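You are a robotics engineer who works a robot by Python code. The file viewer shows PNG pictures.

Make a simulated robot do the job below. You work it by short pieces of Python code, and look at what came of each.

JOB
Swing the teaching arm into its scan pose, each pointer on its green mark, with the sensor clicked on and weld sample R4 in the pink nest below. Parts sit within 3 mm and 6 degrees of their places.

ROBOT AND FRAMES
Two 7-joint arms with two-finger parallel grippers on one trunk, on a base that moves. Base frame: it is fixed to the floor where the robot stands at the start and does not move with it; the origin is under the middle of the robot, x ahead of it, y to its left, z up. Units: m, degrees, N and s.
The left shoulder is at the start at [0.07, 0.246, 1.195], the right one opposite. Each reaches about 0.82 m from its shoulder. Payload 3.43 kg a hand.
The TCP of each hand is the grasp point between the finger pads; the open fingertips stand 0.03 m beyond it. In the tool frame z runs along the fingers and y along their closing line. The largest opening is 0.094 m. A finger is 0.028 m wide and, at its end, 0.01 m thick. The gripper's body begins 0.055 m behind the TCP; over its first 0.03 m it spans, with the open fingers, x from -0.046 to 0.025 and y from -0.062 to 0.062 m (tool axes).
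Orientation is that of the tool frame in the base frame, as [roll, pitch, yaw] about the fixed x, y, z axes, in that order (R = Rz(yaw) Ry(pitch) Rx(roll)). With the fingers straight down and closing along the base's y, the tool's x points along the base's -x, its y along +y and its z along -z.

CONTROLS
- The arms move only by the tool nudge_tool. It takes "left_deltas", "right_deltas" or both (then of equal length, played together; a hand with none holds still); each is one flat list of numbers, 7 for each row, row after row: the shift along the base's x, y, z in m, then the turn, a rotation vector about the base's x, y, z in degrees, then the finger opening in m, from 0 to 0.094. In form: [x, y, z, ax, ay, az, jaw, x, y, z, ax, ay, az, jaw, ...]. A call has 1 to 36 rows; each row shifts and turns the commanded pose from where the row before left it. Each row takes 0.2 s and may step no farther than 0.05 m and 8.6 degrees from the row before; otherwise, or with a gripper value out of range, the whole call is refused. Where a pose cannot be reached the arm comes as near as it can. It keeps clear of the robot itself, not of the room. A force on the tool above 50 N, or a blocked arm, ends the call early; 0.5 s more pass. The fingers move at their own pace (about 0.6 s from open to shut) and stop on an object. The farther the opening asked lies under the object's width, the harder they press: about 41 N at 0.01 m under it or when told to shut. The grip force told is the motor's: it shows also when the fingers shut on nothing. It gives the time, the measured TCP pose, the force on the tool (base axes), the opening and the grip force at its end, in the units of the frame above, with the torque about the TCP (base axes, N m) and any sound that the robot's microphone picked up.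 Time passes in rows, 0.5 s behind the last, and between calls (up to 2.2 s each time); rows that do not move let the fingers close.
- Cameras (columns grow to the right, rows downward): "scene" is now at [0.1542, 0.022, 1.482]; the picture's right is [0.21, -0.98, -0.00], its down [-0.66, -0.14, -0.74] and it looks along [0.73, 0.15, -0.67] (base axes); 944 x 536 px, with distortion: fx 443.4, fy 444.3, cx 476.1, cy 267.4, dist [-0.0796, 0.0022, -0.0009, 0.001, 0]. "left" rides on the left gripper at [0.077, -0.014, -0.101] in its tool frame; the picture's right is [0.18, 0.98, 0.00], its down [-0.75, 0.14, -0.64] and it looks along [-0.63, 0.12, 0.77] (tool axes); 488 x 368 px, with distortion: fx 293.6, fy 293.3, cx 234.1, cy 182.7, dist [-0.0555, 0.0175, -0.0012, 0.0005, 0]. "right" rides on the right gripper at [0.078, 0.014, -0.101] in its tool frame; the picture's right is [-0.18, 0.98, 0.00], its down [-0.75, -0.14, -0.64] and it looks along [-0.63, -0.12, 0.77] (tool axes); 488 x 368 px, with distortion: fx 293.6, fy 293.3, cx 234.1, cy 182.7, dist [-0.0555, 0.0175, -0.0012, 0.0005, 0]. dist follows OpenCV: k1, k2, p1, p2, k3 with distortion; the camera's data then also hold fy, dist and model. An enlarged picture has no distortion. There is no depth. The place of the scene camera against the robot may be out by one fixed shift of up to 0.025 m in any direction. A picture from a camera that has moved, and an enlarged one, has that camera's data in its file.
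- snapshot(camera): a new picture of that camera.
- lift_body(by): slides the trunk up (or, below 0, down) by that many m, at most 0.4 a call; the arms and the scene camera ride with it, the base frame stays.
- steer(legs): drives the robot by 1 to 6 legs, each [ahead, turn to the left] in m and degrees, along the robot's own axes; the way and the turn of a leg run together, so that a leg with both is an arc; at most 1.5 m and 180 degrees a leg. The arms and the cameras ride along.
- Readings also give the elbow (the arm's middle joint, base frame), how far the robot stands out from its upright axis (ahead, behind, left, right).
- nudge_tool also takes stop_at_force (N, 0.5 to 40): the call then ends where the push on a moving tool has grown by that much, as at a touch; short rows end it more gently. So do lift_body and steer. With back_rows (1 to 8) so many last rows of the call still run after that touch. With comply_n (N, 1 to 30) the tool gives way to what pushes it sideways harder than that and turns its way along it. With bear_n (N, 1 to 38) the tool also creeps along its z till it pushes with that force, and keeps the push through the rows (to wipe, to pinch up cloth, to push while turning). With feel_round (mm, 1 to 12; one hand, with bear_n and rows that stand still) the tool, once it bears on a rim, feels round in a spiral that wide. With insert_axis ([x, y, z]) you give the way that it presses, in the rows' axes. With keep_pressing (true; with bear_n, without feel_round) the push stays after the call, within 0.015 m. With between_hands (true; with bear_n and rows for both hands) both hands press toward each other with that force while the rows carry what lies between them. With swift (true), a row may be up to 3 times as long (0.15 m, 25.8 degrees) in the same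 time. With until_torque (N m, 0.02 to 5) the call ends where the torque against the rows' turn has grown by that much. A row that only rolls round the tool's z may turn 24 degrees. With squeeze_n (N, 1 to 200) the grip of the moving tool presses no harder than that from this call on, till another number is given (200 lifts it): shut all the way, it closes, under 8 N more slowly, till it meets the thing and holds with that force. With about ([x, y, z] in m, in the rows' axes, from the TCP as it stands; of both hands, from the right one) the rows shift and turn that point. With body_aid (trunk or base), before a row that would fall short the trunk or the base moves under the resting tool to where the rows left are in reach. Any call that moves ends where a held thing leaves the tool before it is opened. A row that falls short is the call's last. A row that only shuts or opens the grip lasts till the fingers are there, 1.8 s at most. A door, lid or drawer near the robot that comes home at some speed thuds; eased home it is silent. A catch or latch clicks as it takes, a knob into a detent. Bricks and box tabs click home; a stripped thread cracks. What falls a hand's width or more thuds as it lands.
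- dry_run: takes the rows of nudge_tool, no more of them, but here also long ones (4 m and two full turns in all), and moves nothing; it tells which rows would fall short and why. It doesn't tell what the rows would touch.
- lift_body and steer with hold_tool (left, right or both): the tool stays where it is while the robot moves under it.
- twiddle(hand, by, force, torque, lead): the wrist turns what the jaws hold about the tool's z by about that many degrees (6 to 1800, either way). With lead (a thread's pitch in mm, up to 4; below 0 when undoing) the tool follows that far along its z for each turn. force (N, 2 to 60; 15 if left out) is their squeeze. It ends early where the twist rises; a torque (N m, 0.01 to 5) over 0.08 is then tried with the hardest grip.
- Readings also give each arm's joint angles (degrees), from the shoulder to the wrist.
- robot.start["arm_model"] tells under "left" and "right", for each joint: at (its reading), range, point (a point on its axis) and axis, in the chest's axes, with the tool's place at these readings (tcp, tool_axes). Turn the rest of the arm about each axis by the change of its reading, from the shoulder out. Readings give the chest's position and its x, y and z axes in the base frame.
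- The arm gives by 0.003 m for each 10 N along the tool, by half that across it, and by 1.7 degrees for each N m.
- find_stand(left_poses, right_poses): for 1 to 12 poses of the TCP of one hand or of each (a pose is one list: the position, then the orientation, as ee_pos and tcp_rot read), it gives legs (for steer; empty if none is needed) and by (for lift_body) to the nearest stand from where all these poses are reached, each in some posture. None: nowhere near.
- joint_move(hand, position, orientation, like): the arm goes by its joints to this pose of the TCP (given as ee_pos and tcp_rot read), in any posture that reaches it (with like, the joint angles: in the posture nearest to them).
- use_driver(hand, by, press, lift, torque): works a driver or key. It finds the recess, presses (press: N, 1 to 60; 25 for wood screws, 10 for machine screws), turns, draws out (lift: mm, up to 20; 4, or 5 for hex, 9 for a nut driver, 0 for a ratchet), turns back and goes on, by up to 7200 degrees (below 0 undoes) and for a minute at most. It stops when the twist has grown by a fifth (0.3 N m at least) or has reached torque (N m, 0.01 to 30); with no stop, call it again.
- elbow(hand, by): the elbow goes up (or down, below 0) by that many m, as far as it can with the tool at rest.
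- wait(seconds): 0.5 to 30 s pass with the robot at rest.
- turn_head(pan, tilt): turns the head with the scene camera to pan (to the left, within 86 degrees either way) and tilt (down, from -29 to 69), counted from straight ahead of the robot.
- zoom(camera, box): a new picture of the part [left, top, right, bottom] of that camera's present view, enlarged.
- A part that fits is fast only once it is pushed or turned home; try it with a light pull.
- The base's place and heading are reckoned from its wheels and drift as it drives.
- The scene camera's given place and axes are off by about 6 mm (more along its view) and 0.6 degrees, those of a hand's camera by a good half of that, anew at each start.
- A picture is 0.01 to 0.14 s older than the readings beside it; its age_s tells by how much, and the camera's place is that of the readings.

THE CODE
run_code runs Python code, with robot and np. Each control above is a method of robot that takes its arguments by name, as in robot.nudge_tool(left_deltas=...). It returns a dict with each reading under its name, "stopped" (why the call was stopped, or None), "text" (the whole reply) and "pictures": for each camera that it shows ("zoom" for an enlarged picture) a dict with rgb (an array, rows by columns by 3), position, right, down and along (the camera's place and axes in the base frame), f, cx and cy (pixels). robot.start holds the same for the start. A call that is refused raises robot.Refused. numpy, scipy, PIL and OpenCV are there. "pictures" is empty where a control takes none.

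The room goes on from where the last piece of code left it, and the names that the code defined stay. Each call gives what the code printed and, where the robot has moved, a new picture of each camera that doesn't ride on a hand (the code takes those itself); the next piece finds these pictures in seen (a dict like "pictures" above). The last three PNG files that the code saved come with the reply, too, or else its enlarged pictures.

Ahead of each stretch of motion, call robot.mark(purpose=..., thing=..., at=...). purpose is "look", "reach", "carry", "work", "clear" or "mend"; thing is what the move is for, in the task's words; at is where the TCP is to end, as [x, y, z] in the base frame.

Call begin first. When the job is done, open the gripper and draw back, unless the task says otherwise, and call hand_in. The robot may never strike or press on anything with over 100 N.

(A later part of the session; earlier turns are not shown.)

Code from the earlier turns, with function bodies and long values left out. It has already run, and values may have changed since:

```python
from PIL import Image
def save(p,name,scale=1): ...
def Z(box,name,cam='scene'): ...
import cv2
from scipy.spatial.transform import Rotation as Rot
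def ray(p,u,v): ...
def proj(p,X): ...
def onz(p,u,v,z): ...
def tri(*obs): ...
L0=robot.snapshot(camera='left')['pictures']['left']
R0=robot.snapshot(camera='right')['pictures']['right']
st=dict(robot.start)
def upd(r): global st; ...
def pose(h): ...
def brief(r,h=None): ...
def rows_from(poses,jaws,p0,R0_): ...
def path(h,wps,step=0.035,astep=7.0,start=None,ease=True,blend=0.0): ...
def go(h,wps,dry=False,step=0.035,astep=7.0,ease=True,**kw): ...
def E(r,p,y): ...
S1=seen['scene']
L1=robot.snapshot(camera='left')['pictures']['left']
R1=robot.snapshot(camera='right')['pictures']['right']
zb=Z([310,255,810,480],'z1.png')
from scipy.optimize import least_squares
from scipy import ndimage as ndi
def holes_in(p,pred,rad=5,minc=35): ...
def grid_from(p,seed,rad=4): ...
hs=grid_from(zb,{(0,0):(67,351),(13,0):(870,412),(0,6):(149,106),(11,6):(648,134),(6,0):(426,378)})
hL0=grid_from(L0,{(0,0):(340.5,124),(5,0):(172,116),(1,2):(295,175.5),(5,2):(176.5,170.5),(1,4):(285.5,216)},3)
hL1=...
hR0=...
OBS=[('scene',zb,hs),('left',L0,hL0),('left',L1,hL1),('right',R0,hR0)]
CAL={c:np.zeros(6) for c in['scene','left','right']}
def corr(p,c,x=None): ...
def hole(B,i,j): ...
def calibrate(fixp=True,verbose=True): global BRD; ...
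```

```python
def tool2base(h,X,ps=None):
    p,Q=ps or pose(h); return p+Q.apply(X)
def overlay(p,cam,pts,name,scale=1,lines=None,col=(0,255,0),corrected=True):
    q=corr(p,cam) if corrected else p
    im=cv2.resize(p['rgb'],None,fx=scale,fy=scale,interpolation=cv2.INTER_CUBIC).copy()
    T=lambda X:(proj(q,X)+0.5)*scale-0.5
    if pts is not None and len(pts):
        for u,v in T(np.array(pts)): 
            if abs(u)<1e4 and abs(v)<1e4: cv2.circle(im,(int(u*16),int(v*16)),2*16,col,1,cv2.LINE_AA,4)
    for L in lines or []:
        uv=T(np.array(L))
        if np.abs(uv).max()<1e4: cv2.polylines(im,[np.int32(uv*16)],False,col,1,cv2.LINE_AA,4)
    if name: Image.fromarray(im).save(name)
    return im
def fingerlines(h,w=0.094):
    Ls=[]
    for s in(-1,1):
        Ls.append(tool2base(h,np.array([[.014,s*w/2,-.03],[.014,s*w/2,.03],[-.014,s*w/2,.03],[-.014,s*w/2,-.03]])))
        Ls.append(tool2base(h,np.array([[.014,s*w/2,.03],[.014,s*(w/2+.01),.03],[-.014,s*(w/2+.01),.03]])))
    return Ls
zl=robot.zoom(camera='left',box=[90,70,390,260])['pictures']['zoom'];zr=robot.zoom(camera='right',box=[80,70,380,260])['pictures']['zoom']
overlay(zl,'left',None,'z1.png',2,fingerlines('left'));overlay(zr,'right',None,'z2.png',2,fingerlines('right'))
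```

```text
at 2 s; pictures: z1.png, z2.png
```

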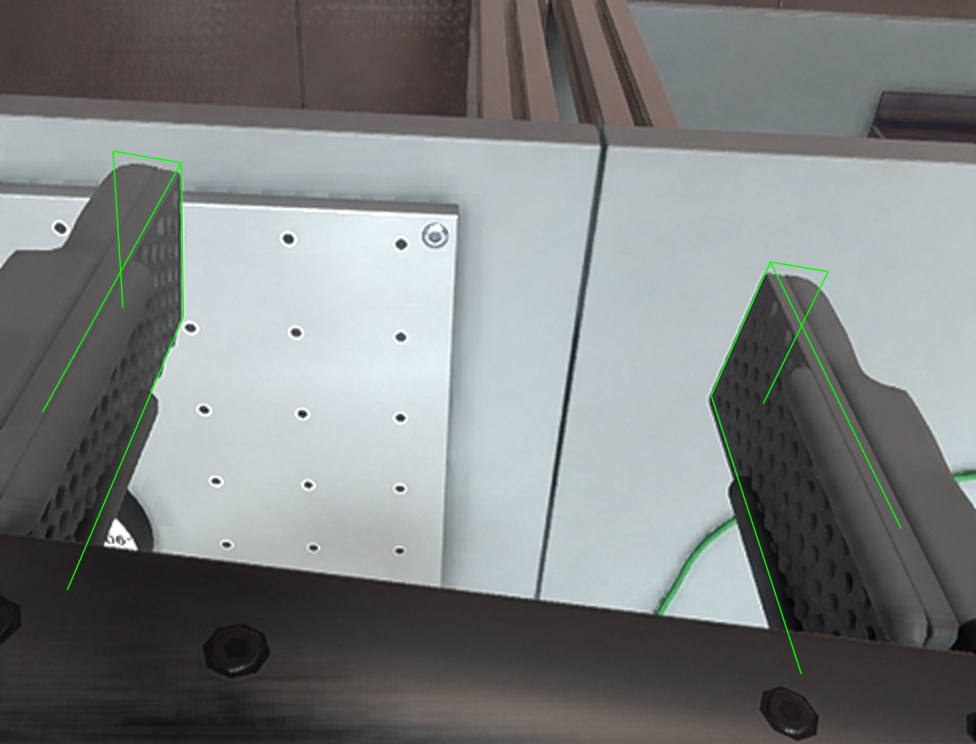

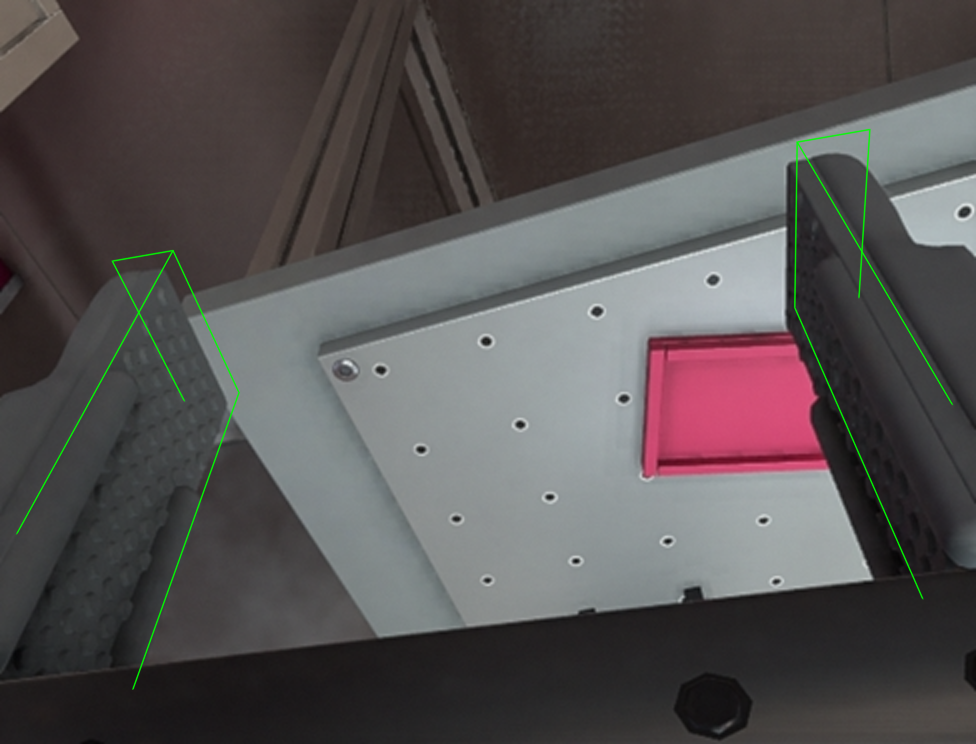

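```python
h2=lambda u,v:((u+.5)/2-.5,(v+.5)/2-.5)
TL,TR=pose('left'),pose('right')
FOBS=[('left',zl,TL,[h2(180,170),h2(183,318),h2(766,274),h2(711,398)],L1,[h2(170,484),h2(323,502),h2(666,541),h2(792,554)]),
      ('right',zr,TR,[h2(163,271),h2(231,400),h2(787,165),h2(786,320)],R1,[h2(68,586),h2(207,574),h2(599,537),h2(779,516)])]
def calibrate(verbose=True):
    global BRD
    cams=['scene','left','right'];N=len(OBS)
    def f(x):
        B=x[:5];res=[(B[4]-0.05)/1e-6]
        for n,(c,p,h) in enumerate(OBS):
            k=cams.index(c);q=corr(p,c,x[5+6*k:11+6*k]+x[23+6*n:29+6*n])
            uv=proj(q,np.array([hole(B,*kk) for kk in h]))
            res+=list(((uv-np.array(list(h.values())))/0.4).ravel())
            res+=list(x[23+6*n:29+6*n]/np.array([.0005]*3+[.0012]*3))
        e=x[23+6*N:]
        xa,xb,zt,yw,sx,sz,y1,y2=e
        res+=[(xa-.013)/.001,(xb+.013)/.001,(xa+xb)/.0007,(zt-.03)/.0007,(yw-.047)/.0004,(sx-.02)/.02,(sz+.055)/.02]
        for c,pz,T,uv,pf,uv2 in FOBS:
            k=cams.index(c)
            X=tool2base(c,np.array([[xa,-yw,zt],[xb,-yw,zt],[xa,yw,zt],[xb,yw,zt]]),T)
            res+=list(((proj(corr(pz,c,x[5+6*k:11+6*k]),X)-np.array(uv))/1.5).ravel())
            X=tool2base(c,np.array([[sx,-y1,sz],[sx,-y2,sz],[sx,y2,sz],[sx,y1,sz]]),T)
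            res+=list(((proj(corr(pf,c,x[5+6*k:11+6*k]),X)-np.array(uv2))/1.0).ravel())
        for k,c in enumerate(cams):
            sg=np.array([.014]*3+[np.radians(.5)]*3) if c=='scene' else np.array([.0025,.0025,.004]+[np.radians(.3)]*3)
            res+=list(x[5+6*k:11+6*k]/sg)
        return np.array(res)
    x0=np.zeros(31+6*N);x0[:5]=[0.444,0.278,0.87,0.13,0.05];x0[-8:]=[.013,-.013,.03,.047,.02,-.055,.04,.025]
    s=least_squares(f,x0,x_scale=0.01,loss='soft_l1')
    BRD=s.x[:5]
    for k,c in enumerate(cams): CAL[c]=s.x[5+6*k:11+6*k]
    sd=np.sqrt(np.diag(np.linalg.inv(s.jac.T@s.jac)))
    if verbose:
        print('board',BRD,np.degrees(BRD[3]),'sd',sd[:5],'rms',np.sqrt(np.mean(s.fun**2)),'extra',s.x[-8:])
        for c in cams: print(c,CAL[c][:3],np.degrees(CAL[c][3:]))
    return s
s=calibrate()
zs=Z([505,330,645,420],'z1.png'); zn=Z([595,355,735,440],'z2.png'); zrs=Z([380,105,488,215],'z3.png','right')
```

```text
board [0.4425 0.279  0.8701 0.1322 0.05  ] 7.5754200857047005 sd [0.0012 0.0007 0.0015 0.0019 0.    ] rms 0.3216788735919438 extra [ 0.0131 -0.0132  0.0299  0.0469  0.023  -0.0617  0.0392  0.0215]
scene [ 0.0089  0.0061 -0.0073] [ 0.8118  0.0146 -0.2038]
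left [-0.0007  0.0004 -0.0057] [ 0.024  -0.1146 -0.0529]
right [ 0.0033 -0.0041  0.0051] [ 0.0586 -0.0932 -0.0713]
at 2 s; pictures: z1.png, z2.png, z3.png
```

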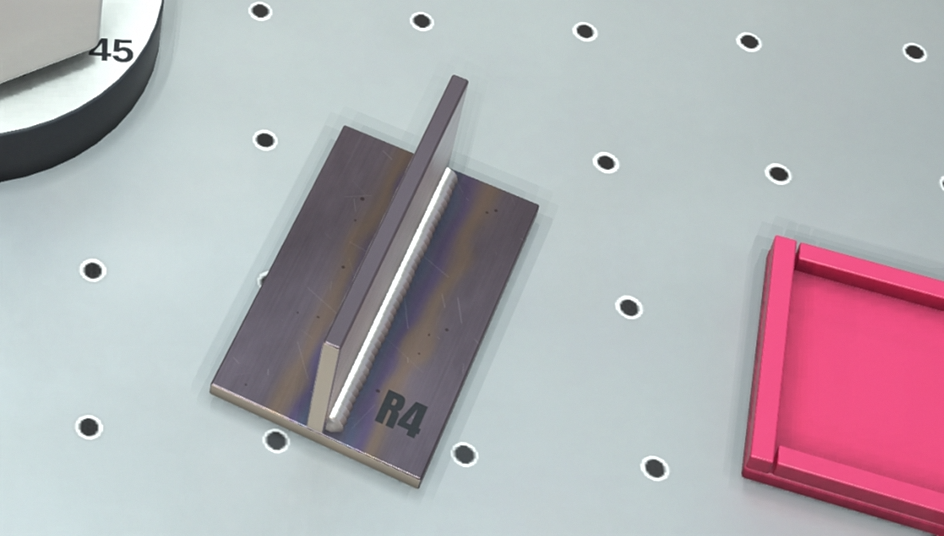

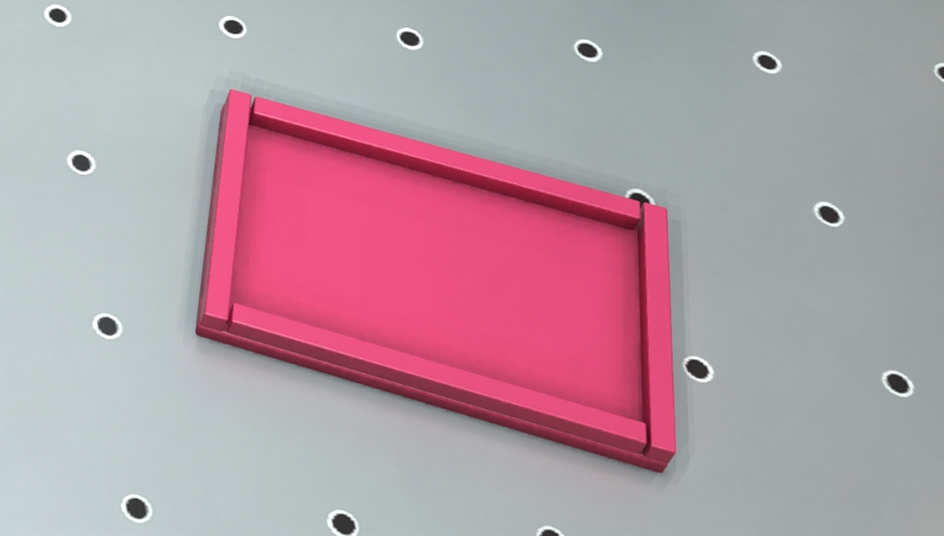

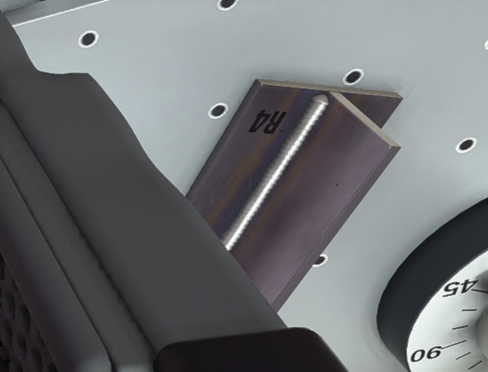

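```python
zB=BRD[2]
cs,cn,crs=corr(zs,'scene'),corr(zn,'scene'),corr(zrs,'right')
for uv in[(629,307),(464,454),(89,427)]: 
    X=onz(cs,*uv,zB);print('hole',X,min([(np.linalg.norm(hole(BRD,i,j)-X).round(4),i,j) for i in range(14) for j in range(7)]))
for uv in[(107,325),(698,368),(410,38)]: 
    X=onz(cn,*uv,zB);print('hole',X,min([(np.linalg.norm(hole(BRD,i,j)-X).round(4),i,j) for i in range(14) for j in range(7)]))
print('corner FR top',tri((cs,419,480),(crs,256,85)),'FL top',tri((cs,210,385),(crs,403,98)))
print('web top',tri((cs,339,346),(crs,389,147)),tri((cs,325,342),(crs,401,148)))
print('bottom corners',onz(cs,419,488,zB),onz(cs,210,392,zB))
for t in(0.005,0.006):
    C=np.array([onz(cs,*uv,zB+t) for uv in[(210,385),(419,480),(539,205),(345,126)]]);print(t,C,[np.linalg.norm(C[i]-C[i-1]) for i in range(4)],C.mean(0))
    print(np.degrees(np.arctan2(*(C[2]-C[1])[[1,0]])),np.degrees(np.arctan2(*(C[3]-C[0])[[1,0]])),np.degrees(np.arctan2(*(C[0]-C[1])[[1,0]])))
print('nest bottom',onz(cn,195,333,zB),onz(cn,663,472,zB))
for t in(0.008,0.010,0.012):
    C=np.array([onz(cn,*uv,zB+t) for uv in[(205,314),(675,452),(667,208),(229,90)]]);print(t,C,[np.linalg.norm(C[i]-C[i-1]) for i in range(4)],C.mean(0))
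    print(np.degrees(np.arctan2(*(C[0]-C[1])[[1,0]])),np.degrees(np.arctan2(*(C[3]-C[2])[[1,0]])),np.degrees(np.arctan2(*(C[2]-C[1])[[1,0]])))
    C=np.array([onz(cn,*uv,zB+t) for uv in[(234,303),(645,423),(639,215),(254,111)]]);print(' inner',[np.linalg.norm(C[i]-C[i-1]) for i in range(4)],C.mean(0))
```

```text
hole [ 0.5942 -0.1046  0.8701] (np.float64(0.0003), 8, 2)
hole [ 0.5381 -0.0615  0.8701] (np.float64(0.0002), 7, 1)
hole [0.5248 0.0374 0.8701] (np.float64(0.0004), 5, 1)
hole [ 0.5448 -0.1111  0.8701] (np.float64(0.0002), 8, 1)
hole [ 0.5646 -0.26    0.8701] (np.float64(0.0004), 11, 1)
hole [ 0.657  -0.1973  0.8701] (np.float64(0.0004), 10, 3)
corner FR top (array([ 0.5265, -0.05  ,  0.8725]), [0.0002, 0.0002]) FL top (array([0.5416, 0.0072, 0.875 ]), [0.0002, 0.0002])
web top (array([ 0.5333, -0.0234,  0.915 ]), [0.0002, 0.0002]) (array([ 0.5335, -0.0198,  0.9159]), [0.0001, 0.0001])
bottom corners [ 0.5255 -0.0503  0.8701] [0.5424 0.0069 0.8701]
0.005 [[ 0.5413  0.0072  0.8751]
 [ 0.5247 -0.0497  0.8751]
 [ 0.6201 -0.0783  0.8751]
 [ 0.6367 -0.0215  0.8751]] [np.float64(0.09961020458847103), np.float64(0.05924697539944395), np.float64(0.09960792035411012), np.float64(0.05919500272078198)] [ 0.5807 -0.0356  0.8751]
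-16.713361121749454 -16.743246444182645 73.7387245647941
0.006 [[ 0.5406  0.0072  0.8761]
 [ 0.5241 -0.0496  0.8761]
 [ 0.6193 -0.0782  0.8761]
 [ 0.6359 -0.0215  0.8761]] [np.float64(0.09944577110447707), np.float64(0.05914917230164607), np.float64(0.09944349064086049), np.float64(0.05909728541789498)] [ 0.58   -0.0355  0.8761]
-16.71336112174946 -16.74324644418265 73.73872456479407
nest bottom [ 0.5473 -0.1335  0.8701] [ 0.5327 -0.2464  0.8701]
0.008 [[ 0.5482 -0.1343  0.8781]
 [ 0.5338 -0.2469  0.8781]
 [ 0.607  -0.2566  0.8781]
 [ 0.6211 -0.1435  0.8781]] [np.float64(0.07348614851243043), np.float64(0.11344018476176719), np.float64(0.07387975469759761), np.float64(0.1140408034402729)] [ 0.5776 -0.1953  0.8781]
82.69901891908448 82.89644756606027 -7.595618110746161
 inner [np.float64(0.06286398661109752), np.float64(0.09982381635662645), np.float64(0.06330168098784413), np.float64(0.09976833582516623)] [ 0.578  -0.1954  0.8781]
0.01 [[ 0.5469 -0.1338  0.8801]
 [ 0.5325 -0.246   0.8801]
 [ 0.6055 -0.2557  0.8801]
 [ 0.6196 -0.1429  0.8801]] [np.float64(0.07324232363653321), np.float64(0.11306379357062171), np.float64(0.07363462384797347), np.float64(0.113662419414046)] [ 0.5761 -0.1946  0.8801]
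82.69901891908448 82.89644756606029 -7.595618110746107
 inner [np.float64(0.06265540575546522), np.float64(0.0994926038747174), np.float64(0.06309164787516397), np.float64(0.0994373074260261)] [ 0.5766 -0.1947  0.8801]
0.012 [[ 0.5456 -0.1334  0.8821]
 [ 0.5312 -0.2451  0.8821]
 [ 0.604  -0.2548  0.8821]
 [ 0.618  -0.1424  0.8821]] [np.float64(0.07299849876063612), np.float64(0.11268740237947618), np.float64(0.07338949299834945), np.float64(0.11328403538781913)] [ 0.5747 -0.1939  0.8821]
82.6990189190845 82.8964475660603 -7.595618110746083
 inner [np.float64(0.062446824899832803), np.float64(0.09916139139280837), np.float64(0.06288161476248372), np.float64(0.09910627902688607)] [ 0.5752 -0.194   0.8821]
at 2 s; pictures: none, as the robot has not moved
```

```python
a=Z([452,243,482,272],'z1.png')
b=Z([555,255,585,280],'z2.png')
c=Z([565,212,600,236],'z3.png')
```

```text
at 2 s; pictures: z1.png, z2.png, z3.png
```

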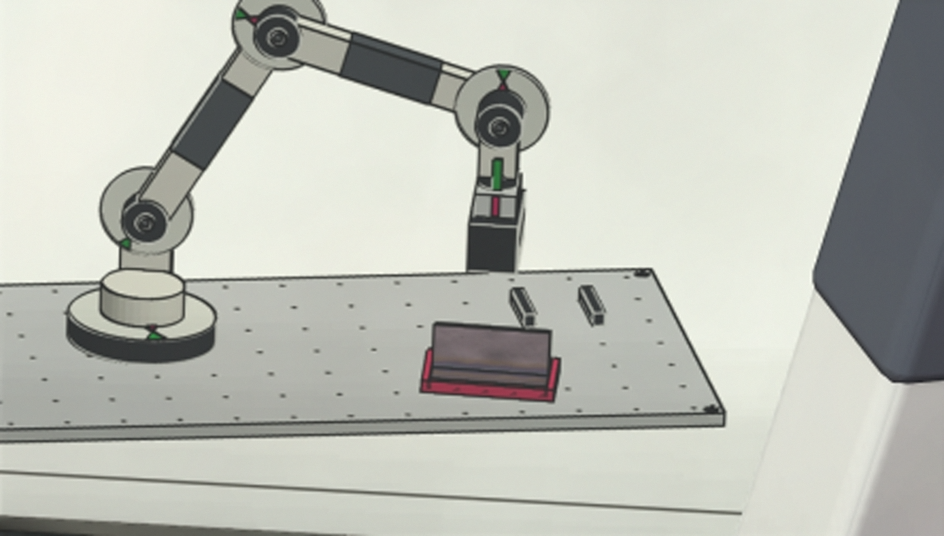

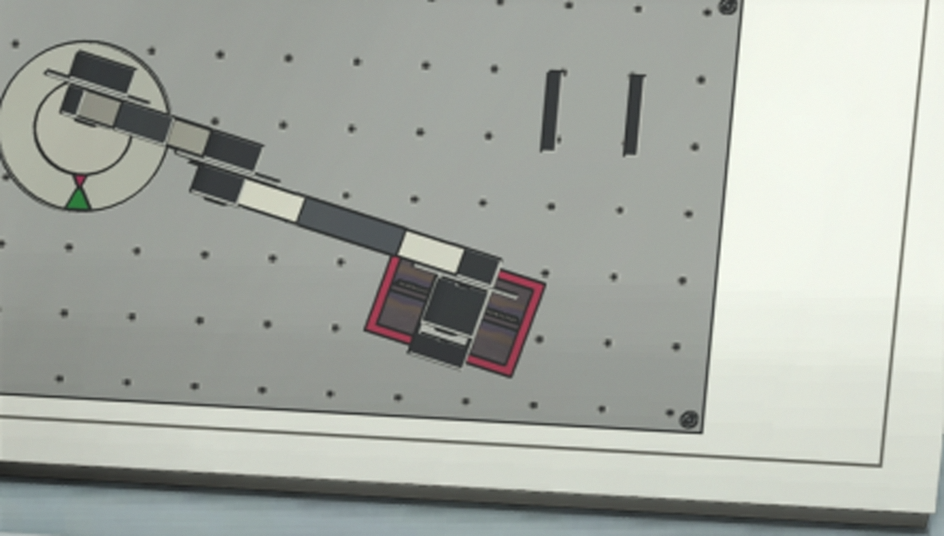

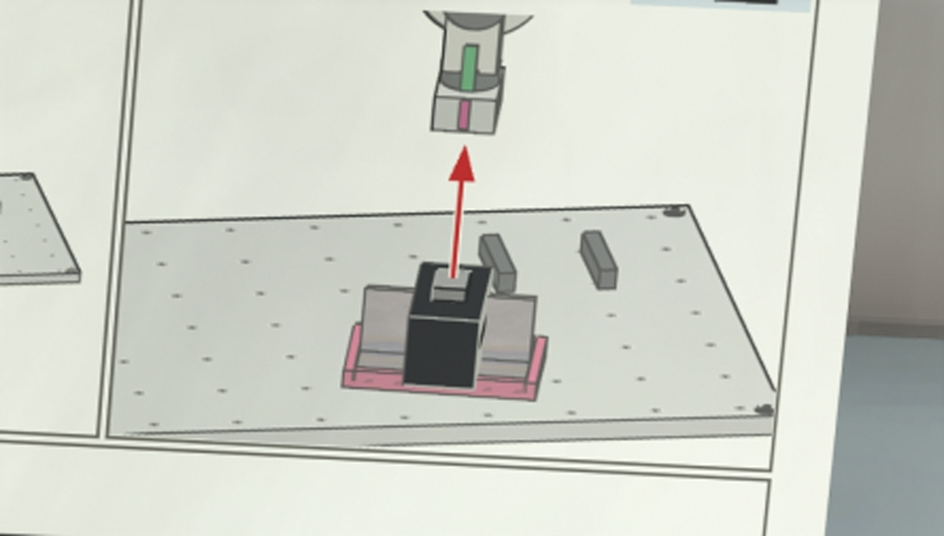

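```python
zj1=Z([415,275,565,360],'z1.png')
zj2=Z([455,130,605,215],'z2.png')
zj3=Z([320,108,440,225],'z3.png')
zall=robot.zoom(camera='scene',box=[300,100,620,370])['pictures']['zoom']
```

```text
at 2 s; pictures: z1.png, z2.png, z3.png
```

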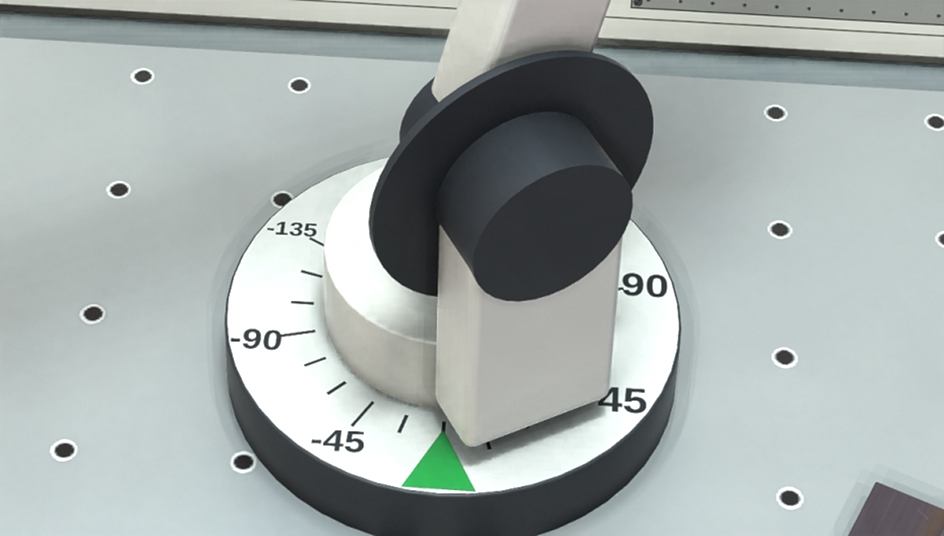

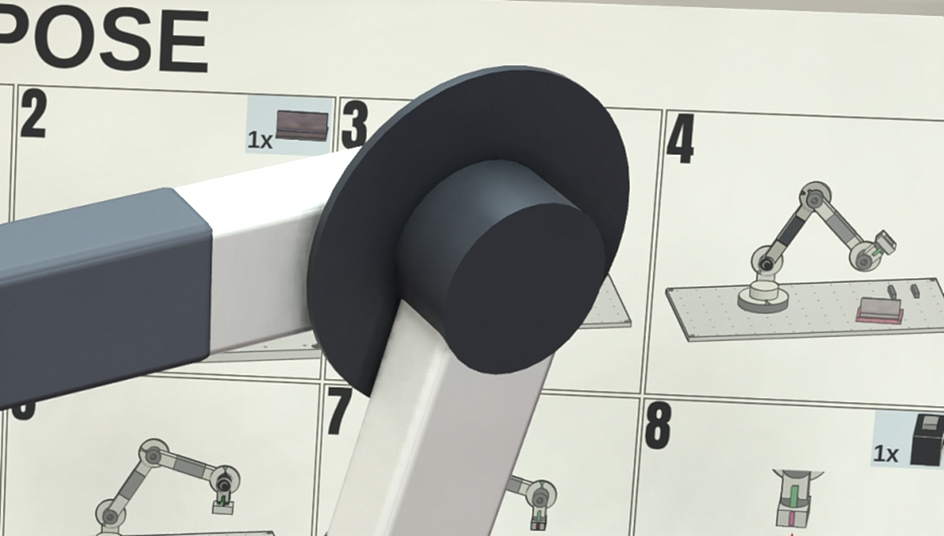

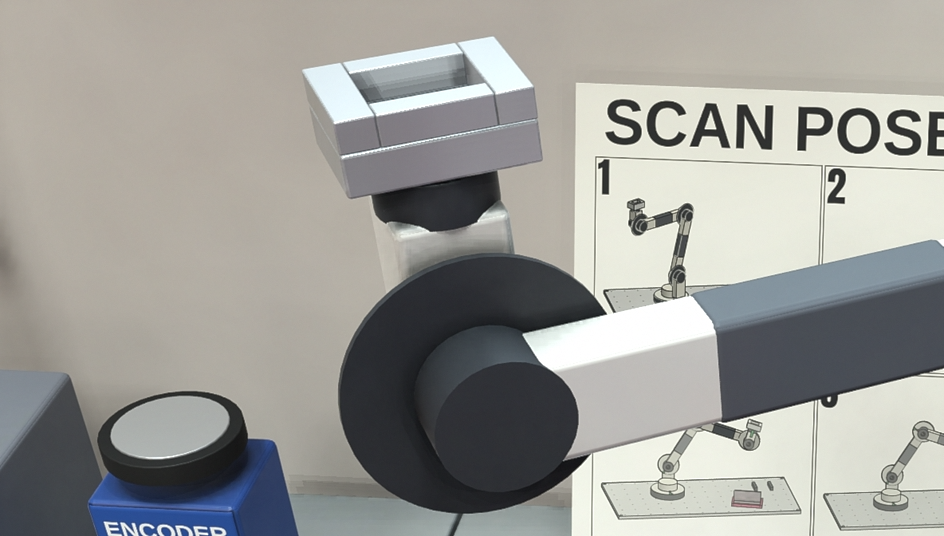

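```python
UP=np.array([0,0,1.])
def circ(c,a,b,r,n=180,t0=0,t1=360):
    t=np.radians(np.linspace(t0,t1,n));return c+r*(np.cos(t)[:,None]*a+np.sin(t)[:,None]*b)
def dist_curve(uv,pts):
    a=uv[:-1];d=uv[1:]-a;out=[]
    for p in pts:
        t=np.clip(((p-a)*d).sum(1)/((d*d).sum(1)+1e-12),0,1);e=p-(a+t[:,None]*d);n=np.linalg.norm(e,axis=1);i=n.argmin()
        out.append(n[i]*np.sign(d[i,0]*e[i,1]-d[i,1]*e[i,0]))
    return out
def snap(p,pts,curve_uv,rng=4):
    g=ndi.gaussian_filter(p['rgb'].astype(float),(0.8,0.8,0));out=[]
    for q in pts:
        i=np.linalg.norm(curve_uv[:-1]-q,axis=1).argmin();d=curve_uv[i+1]-curve_uv[i];n=np.array([-d[1],d[0]])/np.linalg.norm(d)
        s=np.arange(-rng,rng+.01,.25);P=q+s[:,None]*n
        v=np.stack([ndi.map_coordinates(g[...,k],[P[:,1],P[:,0]],order=1) for k in range(3)],1)
        gr=np.linalg.norm(v[2:]-v[:-2],axis=1);out.append(P[1+gr.argmax()])
    return np.array(out)
FE={'base':(zj1,[(227,320),(245,250),(300,190),(380,160),(680,325),(640,425),(560,474),(490,492),(330,468),(255,400),(660,255)]),
'sh_hub':(zj1,[(473,262),(520,300),(600,262),(632,203),(595,165),(520,190),(560,290)]),
'sh_dial':(zj1,[(374,228),(440,112),(570,56),(653,125),(635,185),(400,280),(425,292)]),
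'el_hub':(zj2,[(442,310),(495,373),(570,340),(606,260),(555,203),(480,235),(530,367)]),
'el_dial':(zj2,[(312,290),(384,134),(520,71),(629,185),(610,270),(345,380)]),
'wr_hub':(zj3,[(435,435),(500,491),(578,417),(520,363),(465,378),(560,463)]),
'wr_dial':(zj3,[(340,398),(400,291),(495,258),(600,309),(470,512),(375,475),(550,488)])}
def curves(x):
    bx,by,hd,rb,psi,h1,L1_,a1,L2_,a2,rh,rd,o1,do,od=x
    e=np.array([np.cos(psi),np.sin(psi),0]);n=np.array([np.sin(psi),-np.cos(psi),0])
    B=np.array([bx,by,zB]);S=B+UP*h1;El=S+L1_*(np.cos(a1)*e+np.sin(a1)*UP);W=El+L2_*(np.cos(a2)*e+np.sin(a2)*UP)
    C={'base':circ(B+UP*hd,np.array([1.,0,0]),np.array([0,1.,0]),rb)}
    for k,(nm,P) in enumerate([('sh',S),('el',El),('wr',W)]):
        C[nm+'_hub']=circ(P+n*(o1+k*do),e,UP,rh);C[nm+'_dial']=circ(P+n*(o1+k*do+od),e,UP,rd)
    return C
def fres(x):
    C=curves(x);r=[]
    for k,(p,pts) in FE.items(): r+=dist_curve(proj(corr(p,'scene'),C[k]),np.array(pts,float))
    r+=dist_curve(proj(corr(zj1,'scene'),circ(np.array([x[0],x[1],zB]),np.array([1.,0,0]),np.array([0,1.,0]),x[3])),np.array([(250,447),(300,500),(370,531),(560,521),(620,485),(665,425)],float))
    return np.array(r)
x0=np.array([.70,.075,.02,.06,np.radians(120),.09,.2,np.radians(95),.19,np.radians(-5),.022,.04,-.055,.03,.025])
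s=least_squares(fres,x0,x_scale=.01,loss='soft_l1')
for it in range(2):
    C=curves(s.x)
    for k,(p,pts) in FE.items(): FE[k]=(p,snap(p,np.array(pts,float),proj(corr(p,'scene'),C[k]),2.5))
    s=least_squares(fres,s.x,x_scale=.01,loss='soft_l1')
xa=s.x;sd=np.sqrt(np.diag(np.linalg.inv(s.jac.T@s.jac)))
for nm,v,d in zip('bx,by,hd,rb,psi,h1,L1,a1,L2,a2,rh,rd,o1,do,od'.split(','),xa,sd): print(nm,round(v,4),round(d,4),round(np.degrees(v),2) if nm in('psi','a1','a2') else '')
print(np.round(s.fun,1))
overlay(zall,'scene',None,'z1.png',1.5,list(curves(xa).values()))
d=np.array([0.5761,-0.1946])-xa[:2];ps=np.radians(-97.3);print('reach',d@[np.cos(ps),np.sin(ps)],'lat',d@[np.sin(ps),-np.cos(ps)])
```

```text
bx 0.6574 0.0004 
by 0.1005 0.0001 
hd 0.0219 0.0005 
rb 0.0632 0.0001 
psi 2.226 0.0042 127.54
h1 0.1048 0.0007 
L1 0.2192 0.0007 
a1 1.8379 0.0058 105.3
L2 0.2002 0.0006 
a2 -0.005 0.0037 -0.29
rh 0.0202 0.0001 
rd 0.0401 0.0002 
o1 -0.0534 0.0005 
do 0.0277 0.0013 
od 0.0215 0.0002 
[  0.3  -0.5  -0.4  -0.3   0.4   0.   -0.   -0.3  -0.3  -0.4   0.1 -10.2
  -3.   -1.9  -6.7 -10.3  -8.8  -1.8  -1.7   0.9   0.5   0.4   0.3   1.3
   0.7   0.4   0.8   0.8   0.5   0.6   0.6   1.   -3.    0.8   0.5  -0.4
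  -0.2   0.5   1.3   0.1   0.1   0.1   0.3   0.2  -2.   -0.1  -0.3  -0.3
  -0.6   0.   -0.1   2.4   3.1  -0.2  -2.5  -0.8   1.7]
reach 0.30305602270687854 lat 0.04318121560409614
at 2 s; pictures: z1.png
```

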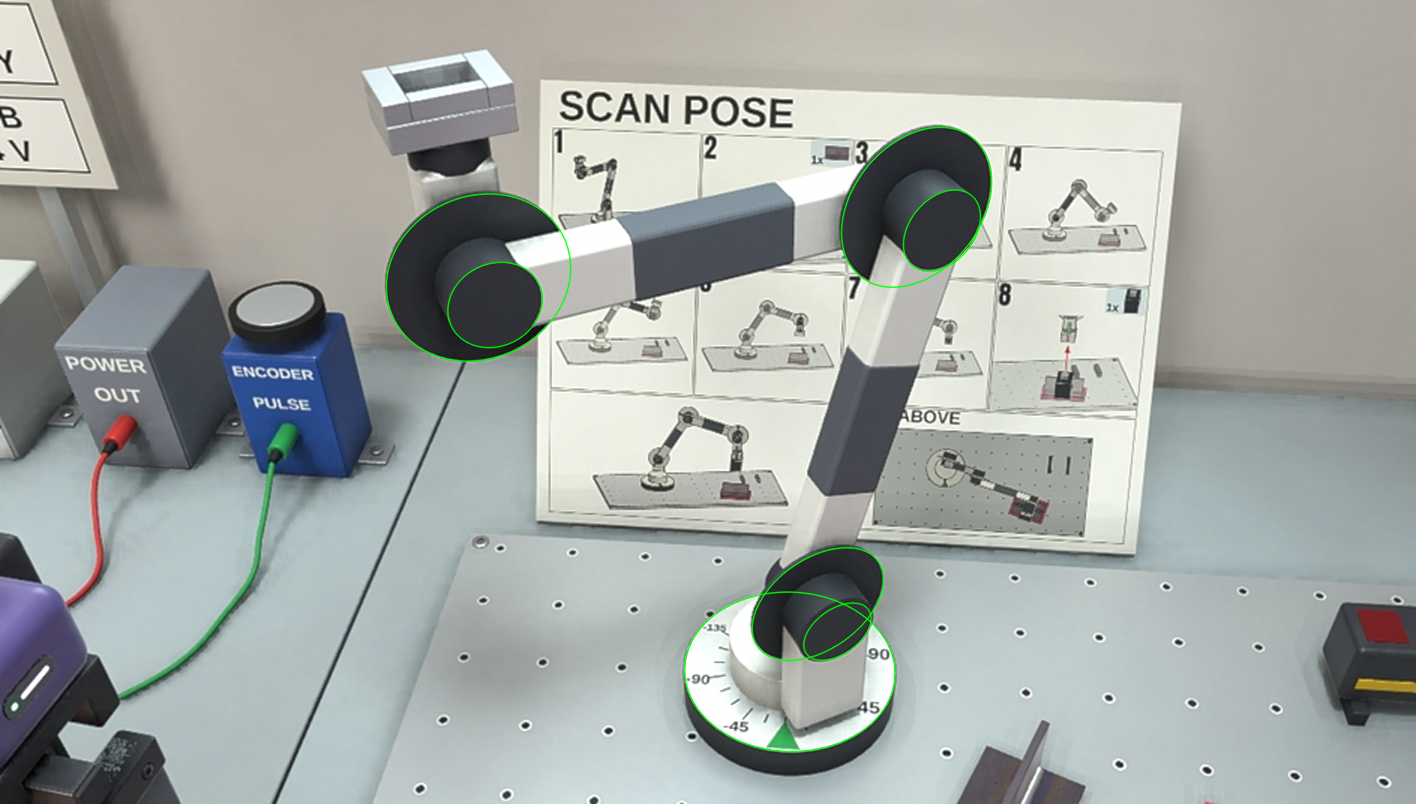

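```python
zse=Z([635,280,775,360],'z1.png')
zh=Z([50,130,320,440],'z2.png')
ct=corr(S1,'scene');c3=corr(zj3,'scene');ce=corr(zse,'scene')
# board edges / table
for nm,p,uv,z in[('board FL',corr(zb,'scene'),(34,365),zB),('board BR',corr(zb,'scene'),(762,133),zB),('board front R',corr(zb,'scene'),(860,430),zB),
   ('table FR',ct,(837,483),zB-.012),('table FL',ct,(282,446),zB-.012),('table BR',ct,(718,232),zB-.012),('leg',corr(L1,'left'),(243,7),0),('legR',corr(R1,'right'),(206,26),0),('sheet L',corr(zb,'scene'),(172,90),zB-.012),('sheet R',corr(zb,'scene'),(536,110),zB-.012)]:
    print(nm,onz(p,*uv,z))
print('table FR tri',tri((ct,837,482),(corr(R1,'right'),136,146)))
print('table FL tri',tri((ct,282,446),(corr(L1,'left'),276,94),(corr(L0,'left'),403,95)))
# flange top face fit
def frames(psi,a1,a2,a3,rol,G):
    e=np.array([np.cos(psi),np.sin(psi),0]);n=np.array([np.sin(psi),-np.cos(psi),0])
    S=np.array([G['bx'],G['by'],G['zB']+G['h1']]);d=lambda a:np.cos(a)*e+np.sin(a)*UP
    El=S+G['L1']*d(a1);W=El+G['L2']*d(a2)
    return dict(e=e,n=n,S=S,El=El,W=W,d=d,d1=d(a1),d2=d(a2),d3=d(a3),p1=d(a1+np.pi/2),p2=d(a2+np.pi/2),p3=d(a3+np.pi/2),
      fl=np.cos(rol)*n+np.sin(rol)*np.cross(d(a3),n))
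G=dict(bx=xa[0],by=xa[1],zB=zB,h1=.105,L1=.22,L2=.2)
def ff(x):
    a3,rol,lf,la,lb,lat,th,sa,sb=x;F=frames(xa[4],xa[7],xa[9],a3,rol,dict(G,h1=xa[5],L1=xa[6],L2=xa[8]));u=F['fl'];v=np.cross(F['d3'],u);c=F['W']+F['n']*lat+F['d3']*lf
    P=[c+u*la+v*lb,c+u*la-v*lb,c-u*la-v*lb,c-u*la+v*lb,c-u*la+v*lb-F['d3']*th,c+u*la+v*lb-F['d3']*th,c+u*sa+v*sb,c+u*sa-v*sb,c-u*sa-v*sb,c-u*sa+v*sb]
    return P
pts=np.array([(535,86),(495,36),(302,69),(335,124),(350,198),(542,160),(486,82),(459,43),(343,63),(367,104)],float)
best=None
for r0 in(-90,90):
  for sg in(1,-1):
    s=least_squares(lambda x:np.r_[(proj(c3,np.array(ff(x)))-pts).ravel(),(x[5]-.043)/.001],[np.pi/2,np.radians(r0),.08,.026,sg*.018,.043,.024,.015,sg*.011],x_scale=.01)
    if best is None or s.cost<best.cost-1e-6: best=s
print(np.degrees(best.x[:2]),best.x[2:],np.round(best.fun,1))
```

```text
board FL [0.4244 0.2995 0.8701]
board BR [ 0.8406 -0.3481  0.8701]
board front R [ 0.5106 -0.3531  0.8701]
table FR [ 0.489  -0.4508  0.8581]
table FL [0.3847 0.3571 0.8581]
table BR [ 1.0904 -0.383   0.8581]
leg [0.4157 0.3362 0.    ]
legR [ 0.5171 -0.4159  0.    ]
sheet L [0.7819 0.3068 0.8581]
sheet R [ 0.8384 -0.1103  0.8581]
table FR tri (array([ 0.4736, -0.4287,  0.8884]), [0.0003, 0.0003])
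table FL tri (array([0.3869, 0.3588, 0.855 ]), [0.001, 0.001, 0.0002])
[ 89.5733 -90.4064] [ 0.0834  0.0256 -0.0183  0.0432  0.0207  0.0154 -0.0134] [-2.4 -1.9 -2.3 -3.5 -0.5 -2.6 -2.  -2.6 -1.1  0.4  0.7 -0.3  2.5  2.1
  1.4  2.7  1.7  3.4  2.2  2.3  0.2]
at 2 s; pictures: z1.png, z2.png
```

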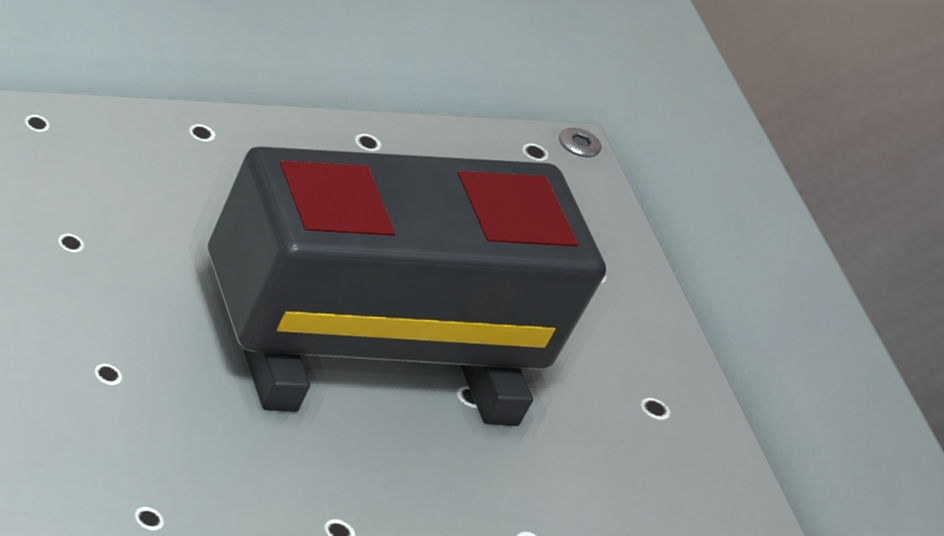

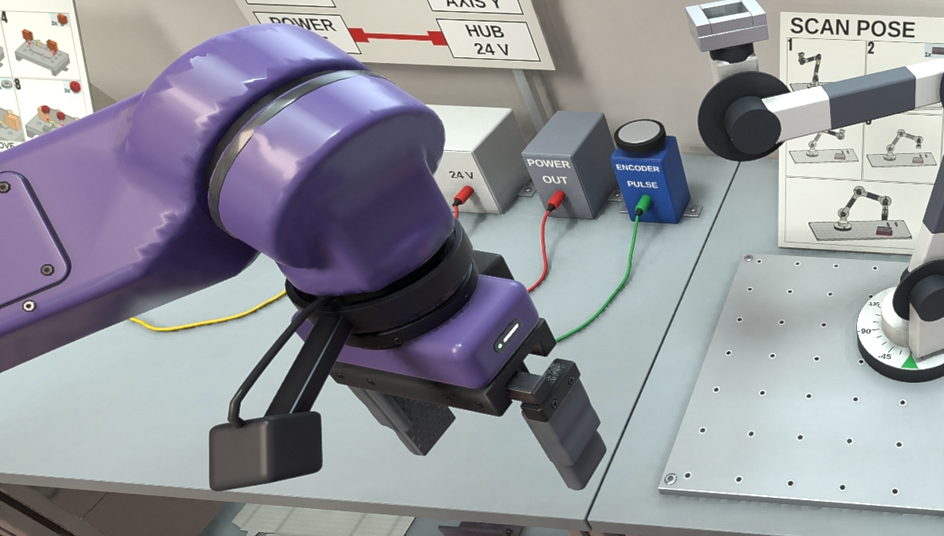

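```python
r1=onz(ce,263,409,zB);r2=onz(ce,298,411,zB);r3=onz(ce,486,423,zB);r4=onz(ce,519,425,zB);print(r1,r2,r3,r4)
for h in(.010,.012,.014):print(h,onz(ce,274,386,zB+h),onz(ce,533,402,zB+h))
railmid=(r1+r2+r3+r4)/4;print(railmid,np.degrees(np.arctan2(*(r1-r4)[[1,0]])))
# silhouette fit of a rounded box
from scipy.spatial import ConvexHull
sph=np.array([[np.cos(a)*np.cos(b),np.sin(a)*np.cos(b),np.sin(b)] for a in np.linspace(0,2*np.pi,24,endpoint=False) for b in np.linspace(-np.pi/2,np.pi/2,13)])
def rbox(c,R,h,r):
    return np.concatenate([c+R.apply(np.array([a,b,d])*(np.array(h)-r)+sph*r) for a in(-1,1) for b in(-1,1) for d in(-1,1)])
def hull2(uv):
    H=ConvexHull(uv);v=list(H.vertices);return uv[v+v[:1]]
sil=np.array([(300,149),(400,155),(520,162),(575,200),(598,248),(590,300),(565,343),(500,366),(420,362),(330,358),(230,325),(215,275),(218,218),(238,170),(256,148),(605,269),(540,369),(208,246),(245,350),(556,165)],float)
def sens(x): return rbox(np.array([x[0],x[1],zB+.012+x[5]]),E(0,0,x[2]),x[3:6],x[6])
f=lambda x:dist_curve(hull2(proj(ce,sens(x))),sil)
s=least_squares(f,[.74,-.29,7.5,.018,.04,.02,.004],x_scale=[.01,.01,10,.01,.01,.01,.01],loss='soft_l1')
sil=snap(zse,sil,np.concatenate([np.linspace(a,b,8,endpoint=False) for a,b in zip(hull2(proj(ce,sens(s.x)))[:-1],hull2(proj(ce,sens(s.x)))[1:])]),3)
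s=least_squares(f,s.x,x_scale=[.01,.01,10,.01,.01,.01,.01],loss='soft_l1');xs=s.x
print(xs,np.round(s.fun,1))
zt=zB+.012+2*xs[5]
W=np.array([onz(ce,*uv,zt) for uv in[(280,161),(305,230),(577,245),(548,176)]]);print(W,W.mean(0))
AM=robot.start['arm_model']
def fk(h,q,chest=None):
    m=AM[h];Rm=np.eye(3);t=np.zeros(3);P=[];A=[]
    for i in range(7):
        p=Rm@np.array(m['point'][i])+t;a=Rm@np.array(m['axis'][i]);a/=np.linalg.norm(a);P.append(p);A.append(a)
        Ri=Rot.from_rotvec(a*np.radians(q[i]-m['at'][i])).as_matrix();Rm=Ri@Rm;t=Ri@(t-p)+p
    tcp=Rm@np.array(m['tcp'])+t;Rt=Rm@np.array(m['tool_axes']).T
    if chest is not None:
        c,Rc=chest;return c+Rc@tcp,Rc@Rt,np.array(P)@Rc.T+c,np.array(A)@Rc.T
    return tcp,Rt,np.array(P),np.array(A)
def chest_now(): return np.array(st['chest position']),np.array(st['chest axes']).T
for h in('left','right'):
    o=fk(h,st[h+'_joint angles'],chest_now());print(o[0],st[h+'_ee_pos'],Rot.from_matrix(o[1]).as_euler('xyz',degrees=True),o[2][3],st[h+'_elbow'])
print(np.linalg.norm(o[2][3]-o[2][1]),np.linalg.norm(o[2][5]-o[2][3]))
```

```text
[ 0.7025 -0.2319  0.8701] [ 0.7039 -0.2414  0.8701] [ 0.7106 -0.292   0.8701] [ 0.7118 -0.3009  0.8701]
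0.01 [ 0.7026 -0.2319  0.8801] [ 0.7119 -0.3011  0.8801]
0.012 [ 0.7007 -0.2311  0.8821] [ 0.71   -0.3     0.8821]
0.014 [ 0.6989 -0.2303  0.8841] [ 0.7081 -0.299   0.8841]
[ 0.7072 -0.2665  0.8701] 97.65184196813134
[ 0.7358 -0.2621  7.6886  0.0208  0.0429  0.022   0.0041] [-0.2  0.1  0.3 -0.1 -0.2 -0.1  0.   0.  -0.3 -0.3 -0.7  1.2  0.  -0.1
 -0.3  0.   1.3  0.2 -0.3  0.3]
[[ 0.7439 -0.225   0.9262]
 [ 0.7182 -0.2283  0.9262]
 [ 0.7281 -0.2992  0.9262]
 [ 0.7537 -0.2967  0.9262]] [ 0.736  -0.2623  0.9262]
[0.3169 0.2867 1.1385] [0.318, 0.2877, 1.139] [-179.9168    0.0139  179.9464] [0.1032 0.531  1.2418] [0.1053, 0.5328, 1.2413]
[ 0.3681 -0.2845  1.1133] [0.3684, -0.2824, 1.1136] [-179.9454    0.0276 -179.8759] [ 0.1181 -0.5085  1.3107] [0.1199, -0.5116, 1.3076]
0.2910203246516675 0.33581686638284786
at 2 s; pictures: none, as the robot has not moved
```

```python
def sens(x): return rbox(np.array([x[0],x[1],zB+.010+x[5]]),E(0,0,x[2]),x[3:6],x[6])
s=least_squares(lambda x:dist_curve(hull2(proj(ce,sens(x))),sil),xs,x_scale=[.01,.01,10,.01,.01,.01,.01],loss='soft_l1');xs=s.x;print(xs)
def rodr(a,t):
    K=np.array([[0,-a[2],a[1]],[a[2],0,-a[0]],[-a[1],a[0],0]]);return np.eye(3)+np.sin(t)*K+(1-np.cos(t))*K@K
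AMn={h:dict(p=np.array(AM[h]['point']),a=np.array(AM[h]['axis'])/np.linalg.norm(AM[h]['axis'],axis=1)[:,None],at=np.array(AM[h]['at']),tcp=np.array(AM[h]['tcp']),T=Rot.from_matrix(np.array(AM[h]['tool_axes']).T).as_matrix(),rg=np.array(AM[h]['range'])) for h in AM}
def fk(h,q,chest=None):
    m=AMn[h];Rm=np.eye(3);t=np.zeros(3);P=np.zeros((7,3));A=np.zeros((7,3));dq=np.radians(np.array(q)-m['at'])
    for i in range(7):
        p=Rm@m['p'][i]+t;a=Rm@m['a'][i];P[i]=p;A[i]=a
        Ri=rodr(a,dq[i]);Rm=Ri@Rm;t=Ri@(t-p)+p
    tcp=Rm@m['tcp']+t;Rt=Rm@m['T']
    if chest is not None:
        c,Rc=chest;return c+Rc@tcp,Rc@Rt,P@Rc.T+c,A@Rc.T
    return tcp,Rt,P,A
def ik(h,p,Rm,q0,chest,it=60,null=0.0):
    q=np.array(q0,float);rg=AMn[h]['rg']
    for k in range(it):
        t,Rt,P,A=fk(h,q,chest)
        e=np.r_[p-t,0.3*cv2.Rodrigues(Rm@Rt.T)[0].ravel()]
        if np.linalg.norm(e)<2e-4 and (k>2 or null==0): break
        J=np.vstack([np.cross(A,t-P).T,0.3*A.T]);n=np.linalg.norm(e)
        if n>.15:e*=.15/n
        mg=np.minimum(q-rg[:,0],rg[:,1]-q);Wi=np.diag(np.clip(mg/25,0.02,1))
        Ji=Wi@J.T@np.linalg.inv(J@Wi@J.T+1e-5*np.eye(6));d=Ji@e
        if null and k<3:
            g=np.exp(-(q-rg[:,0])/20)-np.exp(-(rg[:,1]-q)/20);d+=(np.eye(7)-Ji@J)@g*null
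        q=np.clip(q+np.degrees(np.clip(d,-.4,.4)),rg[:,0],rg[:,1])
    t,Rt,P,A=fk(h,q,chest)
    return q,np.linalg.norm(np.r_[p-t,0.3*cv2.Rodrigues(Rm@Rt.T)[0].ravel()])
def track(h,seq,q0,chest,null=0.1):
    q=q0;Q=[];err=0
    for p,R_ in seq:
        q,e=ik(h,p,R_.as_matrix(),q,chest,25,null);Q.append(q);err=max(err,e)
    Q=np.array(Q);rg=AMn[h]['rg'];return Q,err,np.minimum(Q-rg[:,0],rg[:,1]-Q).min()
def TR_(z,x):
    z=np.array(z,float);z/=np.linalg.norm(z);x=np.array(x,float);x=x-z*(x@z);x/=np.linalg.norm(x);return Rot.from_matrix(np.stack([x,np.cross(z,x),z],1))
rad=np.radians
G.update(lat1=-.014,lat2=.0145,lat3=.043,lf=.083)
def FR(psi,a1,a2,a3=0,rol=0): return frames(rad(psi),rad(a1),rad(a2),rad(a3),rad(rol),G)
def fore_grip(psi,a1,a2,s=.125,lean=20,up=.008,camout=True):
    F=FR(psi,a1,a2);p=F['El']+F['d2']*s+F['n']*G['lat2']+F['p2']*up
    z=-F['p2']*np.cos(rad(lean))+F['d2']*np.sin(rad(lean))
    return p,TR_(z,F['d2']*(1 if camout else -1))
def seqB(**k): return [fore_grip(p,105,0,**k) for p in np.linspace(127.5,262.5,10)]+[fore_grip(262.5,105-d,-d,**k) for d in(15,30,45)]+[fore_grip(262.5,60,a,**k) for a in(-30,-15)]
def wr_grip(a3,s=.073,camout=True):
    F=FR(262.5,60,-15,a3);return F['W']+F['n']*(G['lat3']+.012)+F['d3']*s,TR_(-F['n'],F['d3']*(1 if camout else -1))
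def roll_grip(az,cam=-1):
    F=FR(262.5,60,-15,-90);u=np.array([np.cos(rad(az)),np.sin(rad(az)),0]);return F['W']+F['n']*G['lat3']+F['d3']*.07+u*.015,TR_(-u,UP*cam)
us=np.array([np.cos(rad(97.6)),np.sin(rad(97.6)),0])
def sens_pick(th=30): return np.array([xs[0],xs[1],.908])-us*.015,TR_(us*np.cos(rad(th))-UP*np.sin(rad(th)),-UP)
def sens_ins(th=30):
    F=FR(262.5,60,-15,-90);return F['W']+F['n']*(G['lat3']+.015)-UP*.115,TR_(-F['n']*np.cos(rad(th))+UP*np.sin(rad(th)),UP)
rng=np.random.default_rng(0)
def best_track(h,seq,chest,n=14):
    rg=AMn[h]['rg'];out=[]
    for k in range(n):
        q0=rng.uniform(rg[:,0],rg[:,1])*.7+.3*rg.mean(1);q,e=ik(h,seq[0][0],seq[0][1].as_matrix(),q0,chest,60,0.2)
        if e>1e-3: continue
        Q,err,m=track(h,[seq[0]]*3+seq,q,chest)
        if err<2e-3: out.append((m,Q[3:]))
    out.sort(key=lambda a:-a[0]);return out
def chest_at(x,y,hd,z): return np.array([x,y,z]),E(0,0,hd).as_matrix()
import time;t0=time.time()
for cst in[(.13,-.01,-8,1.195),(.16,-.015,-10,1.195),(.16,-.015,-10,1.10)]:
    ch=chest_at(*cst);print('stand',cst)
    for nm,h,seq in[('B lean20','left',seqB()),('B lean0','left',seqB(lean=0)),('B camin','left',seqB(lean=10,camout=False)),
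        ('A','right',[(np.array([.58,-.036,.92]),E(180,0,163.3)),(np.array([.58,-.11,.96]),E(180,0,123)),(np.array([.576,-.195,.925]),E(180,0,82.7))]),
        ('C1','right',[wr_grip(a) for a in np.linspace(75,-90,8)]),('C2','right',[roll_grip(a) for a in np.linspace(262.5,172.5,5)]),('pick','right',[sens_pick()]),('ins','right',[sens_ins()])]:
        o=best_track(h,seq,ch,8)
        print(' ',nm,len(o),(round(o[0][0]),o[0][1][0].round(),o[0][1][-1].round()) if o else None)
print(time.time()-t0)
```

```text
[ 0.7377 -0.263   7.6886  0.0209  0.043   0.0221  0.0041]
stand (0.13, -0.01, -8, 1.195)
  B lean20 3 (0, array([ 160.,    3.,   11.,   91.,   16., -106.,    3.]), array([143.,  -7.,  42.,  77.,   7., -80., 157.]))
  B lean0 0 None
  B camin 2 (10, array([122.,  48.,  80.,  96.,  55., 146., -54.]), array([107.,   3.,  91.,  70.,  58., 128., 113.]))
  A 7 (34, array([  92.,   11.,   74.,   91.,   66.,   89., -118.]), array([ 89.,  40.,  78., 106.,  58.,  93., -52.]))
  C1 0 None
  C2 3 (2, array([ 125.,   -2.,  -14.,  104., -140.,  132.,  -27.]), array([129.,   0.,  27., 140., -30., 130., -65.]))
  pick 0 None
  ins 5 (28, array([  49.,   44.,   77.,  116., -117.,  117.,   71.]), array([  49.,   44.,   77.,  116., -117.,  117.,   71.]))
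stand (0.16, -0.015, -10, 1.195)
  B lean20 1 (0, array([ 149.,   40.,   45.,  100.,   -1., -132.,   46.]), array([151.,  -6.,  40.,  87.,   9., -75., 156.]))
  B lean0 0 None
  B camin 4 (10, array([126.,  55.,  78., 105.,  57., 146., -50.]), array([108.,   9.,  90.,  81.,  62., 126., 122.]))
  A 6 (33, array([  75.,   12.,   91.,   95.,   40.,  109., -125.]), array([ 64.,  39., 104., 111.,  32., 116., -63.]))
  C1 0 None
  C2 0 None
  pick 0 None
  ins 2 (26, array([  33.,   44.,   90.,  118.,  125., -105.,  -40.]), array([  33.,   44.,   90.,  118.,  125., -105.,  -40.]))
stand (0.16, -0.015, -10, 1.1)
  B lean20 1 (0, array([ 158.,   31.,   41.,   88.,   20., -149.,   51.]), array([157.,  -7.,  38.,  77.,  23., -93., 159.]))
  B lean0 0 None
  B camin 1 (10, array([151.,  43.,  57.,  92.,  71., 148., -62.]), array([126.,   4.,  81.,  70.,  79., 128., 112.]))
  A 4 (31, array([  97.,   12.,   85.,   97.,   64.,  103., -121.]), array([ 93.,  41.,  89., 113.,  58., 109., -56.]))
  C1 0 None
  C2 0 None
  pick 5 (37, array([  75.,   27.,  105.,   39.,   -7., -114.,  -60.]), array([  75.,   27.,  105.,   39.,   -7., -114.,  -60.]))
  ins 4 (11, array([  70.,   45.,   66.,  133., -111.,  127.,   56.]), array([  70.,   45.,   66.,  133., -111.,  127.,   56.]))
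7.267717361450195
at 2 s; pictures: none, as the robot has not moved
```

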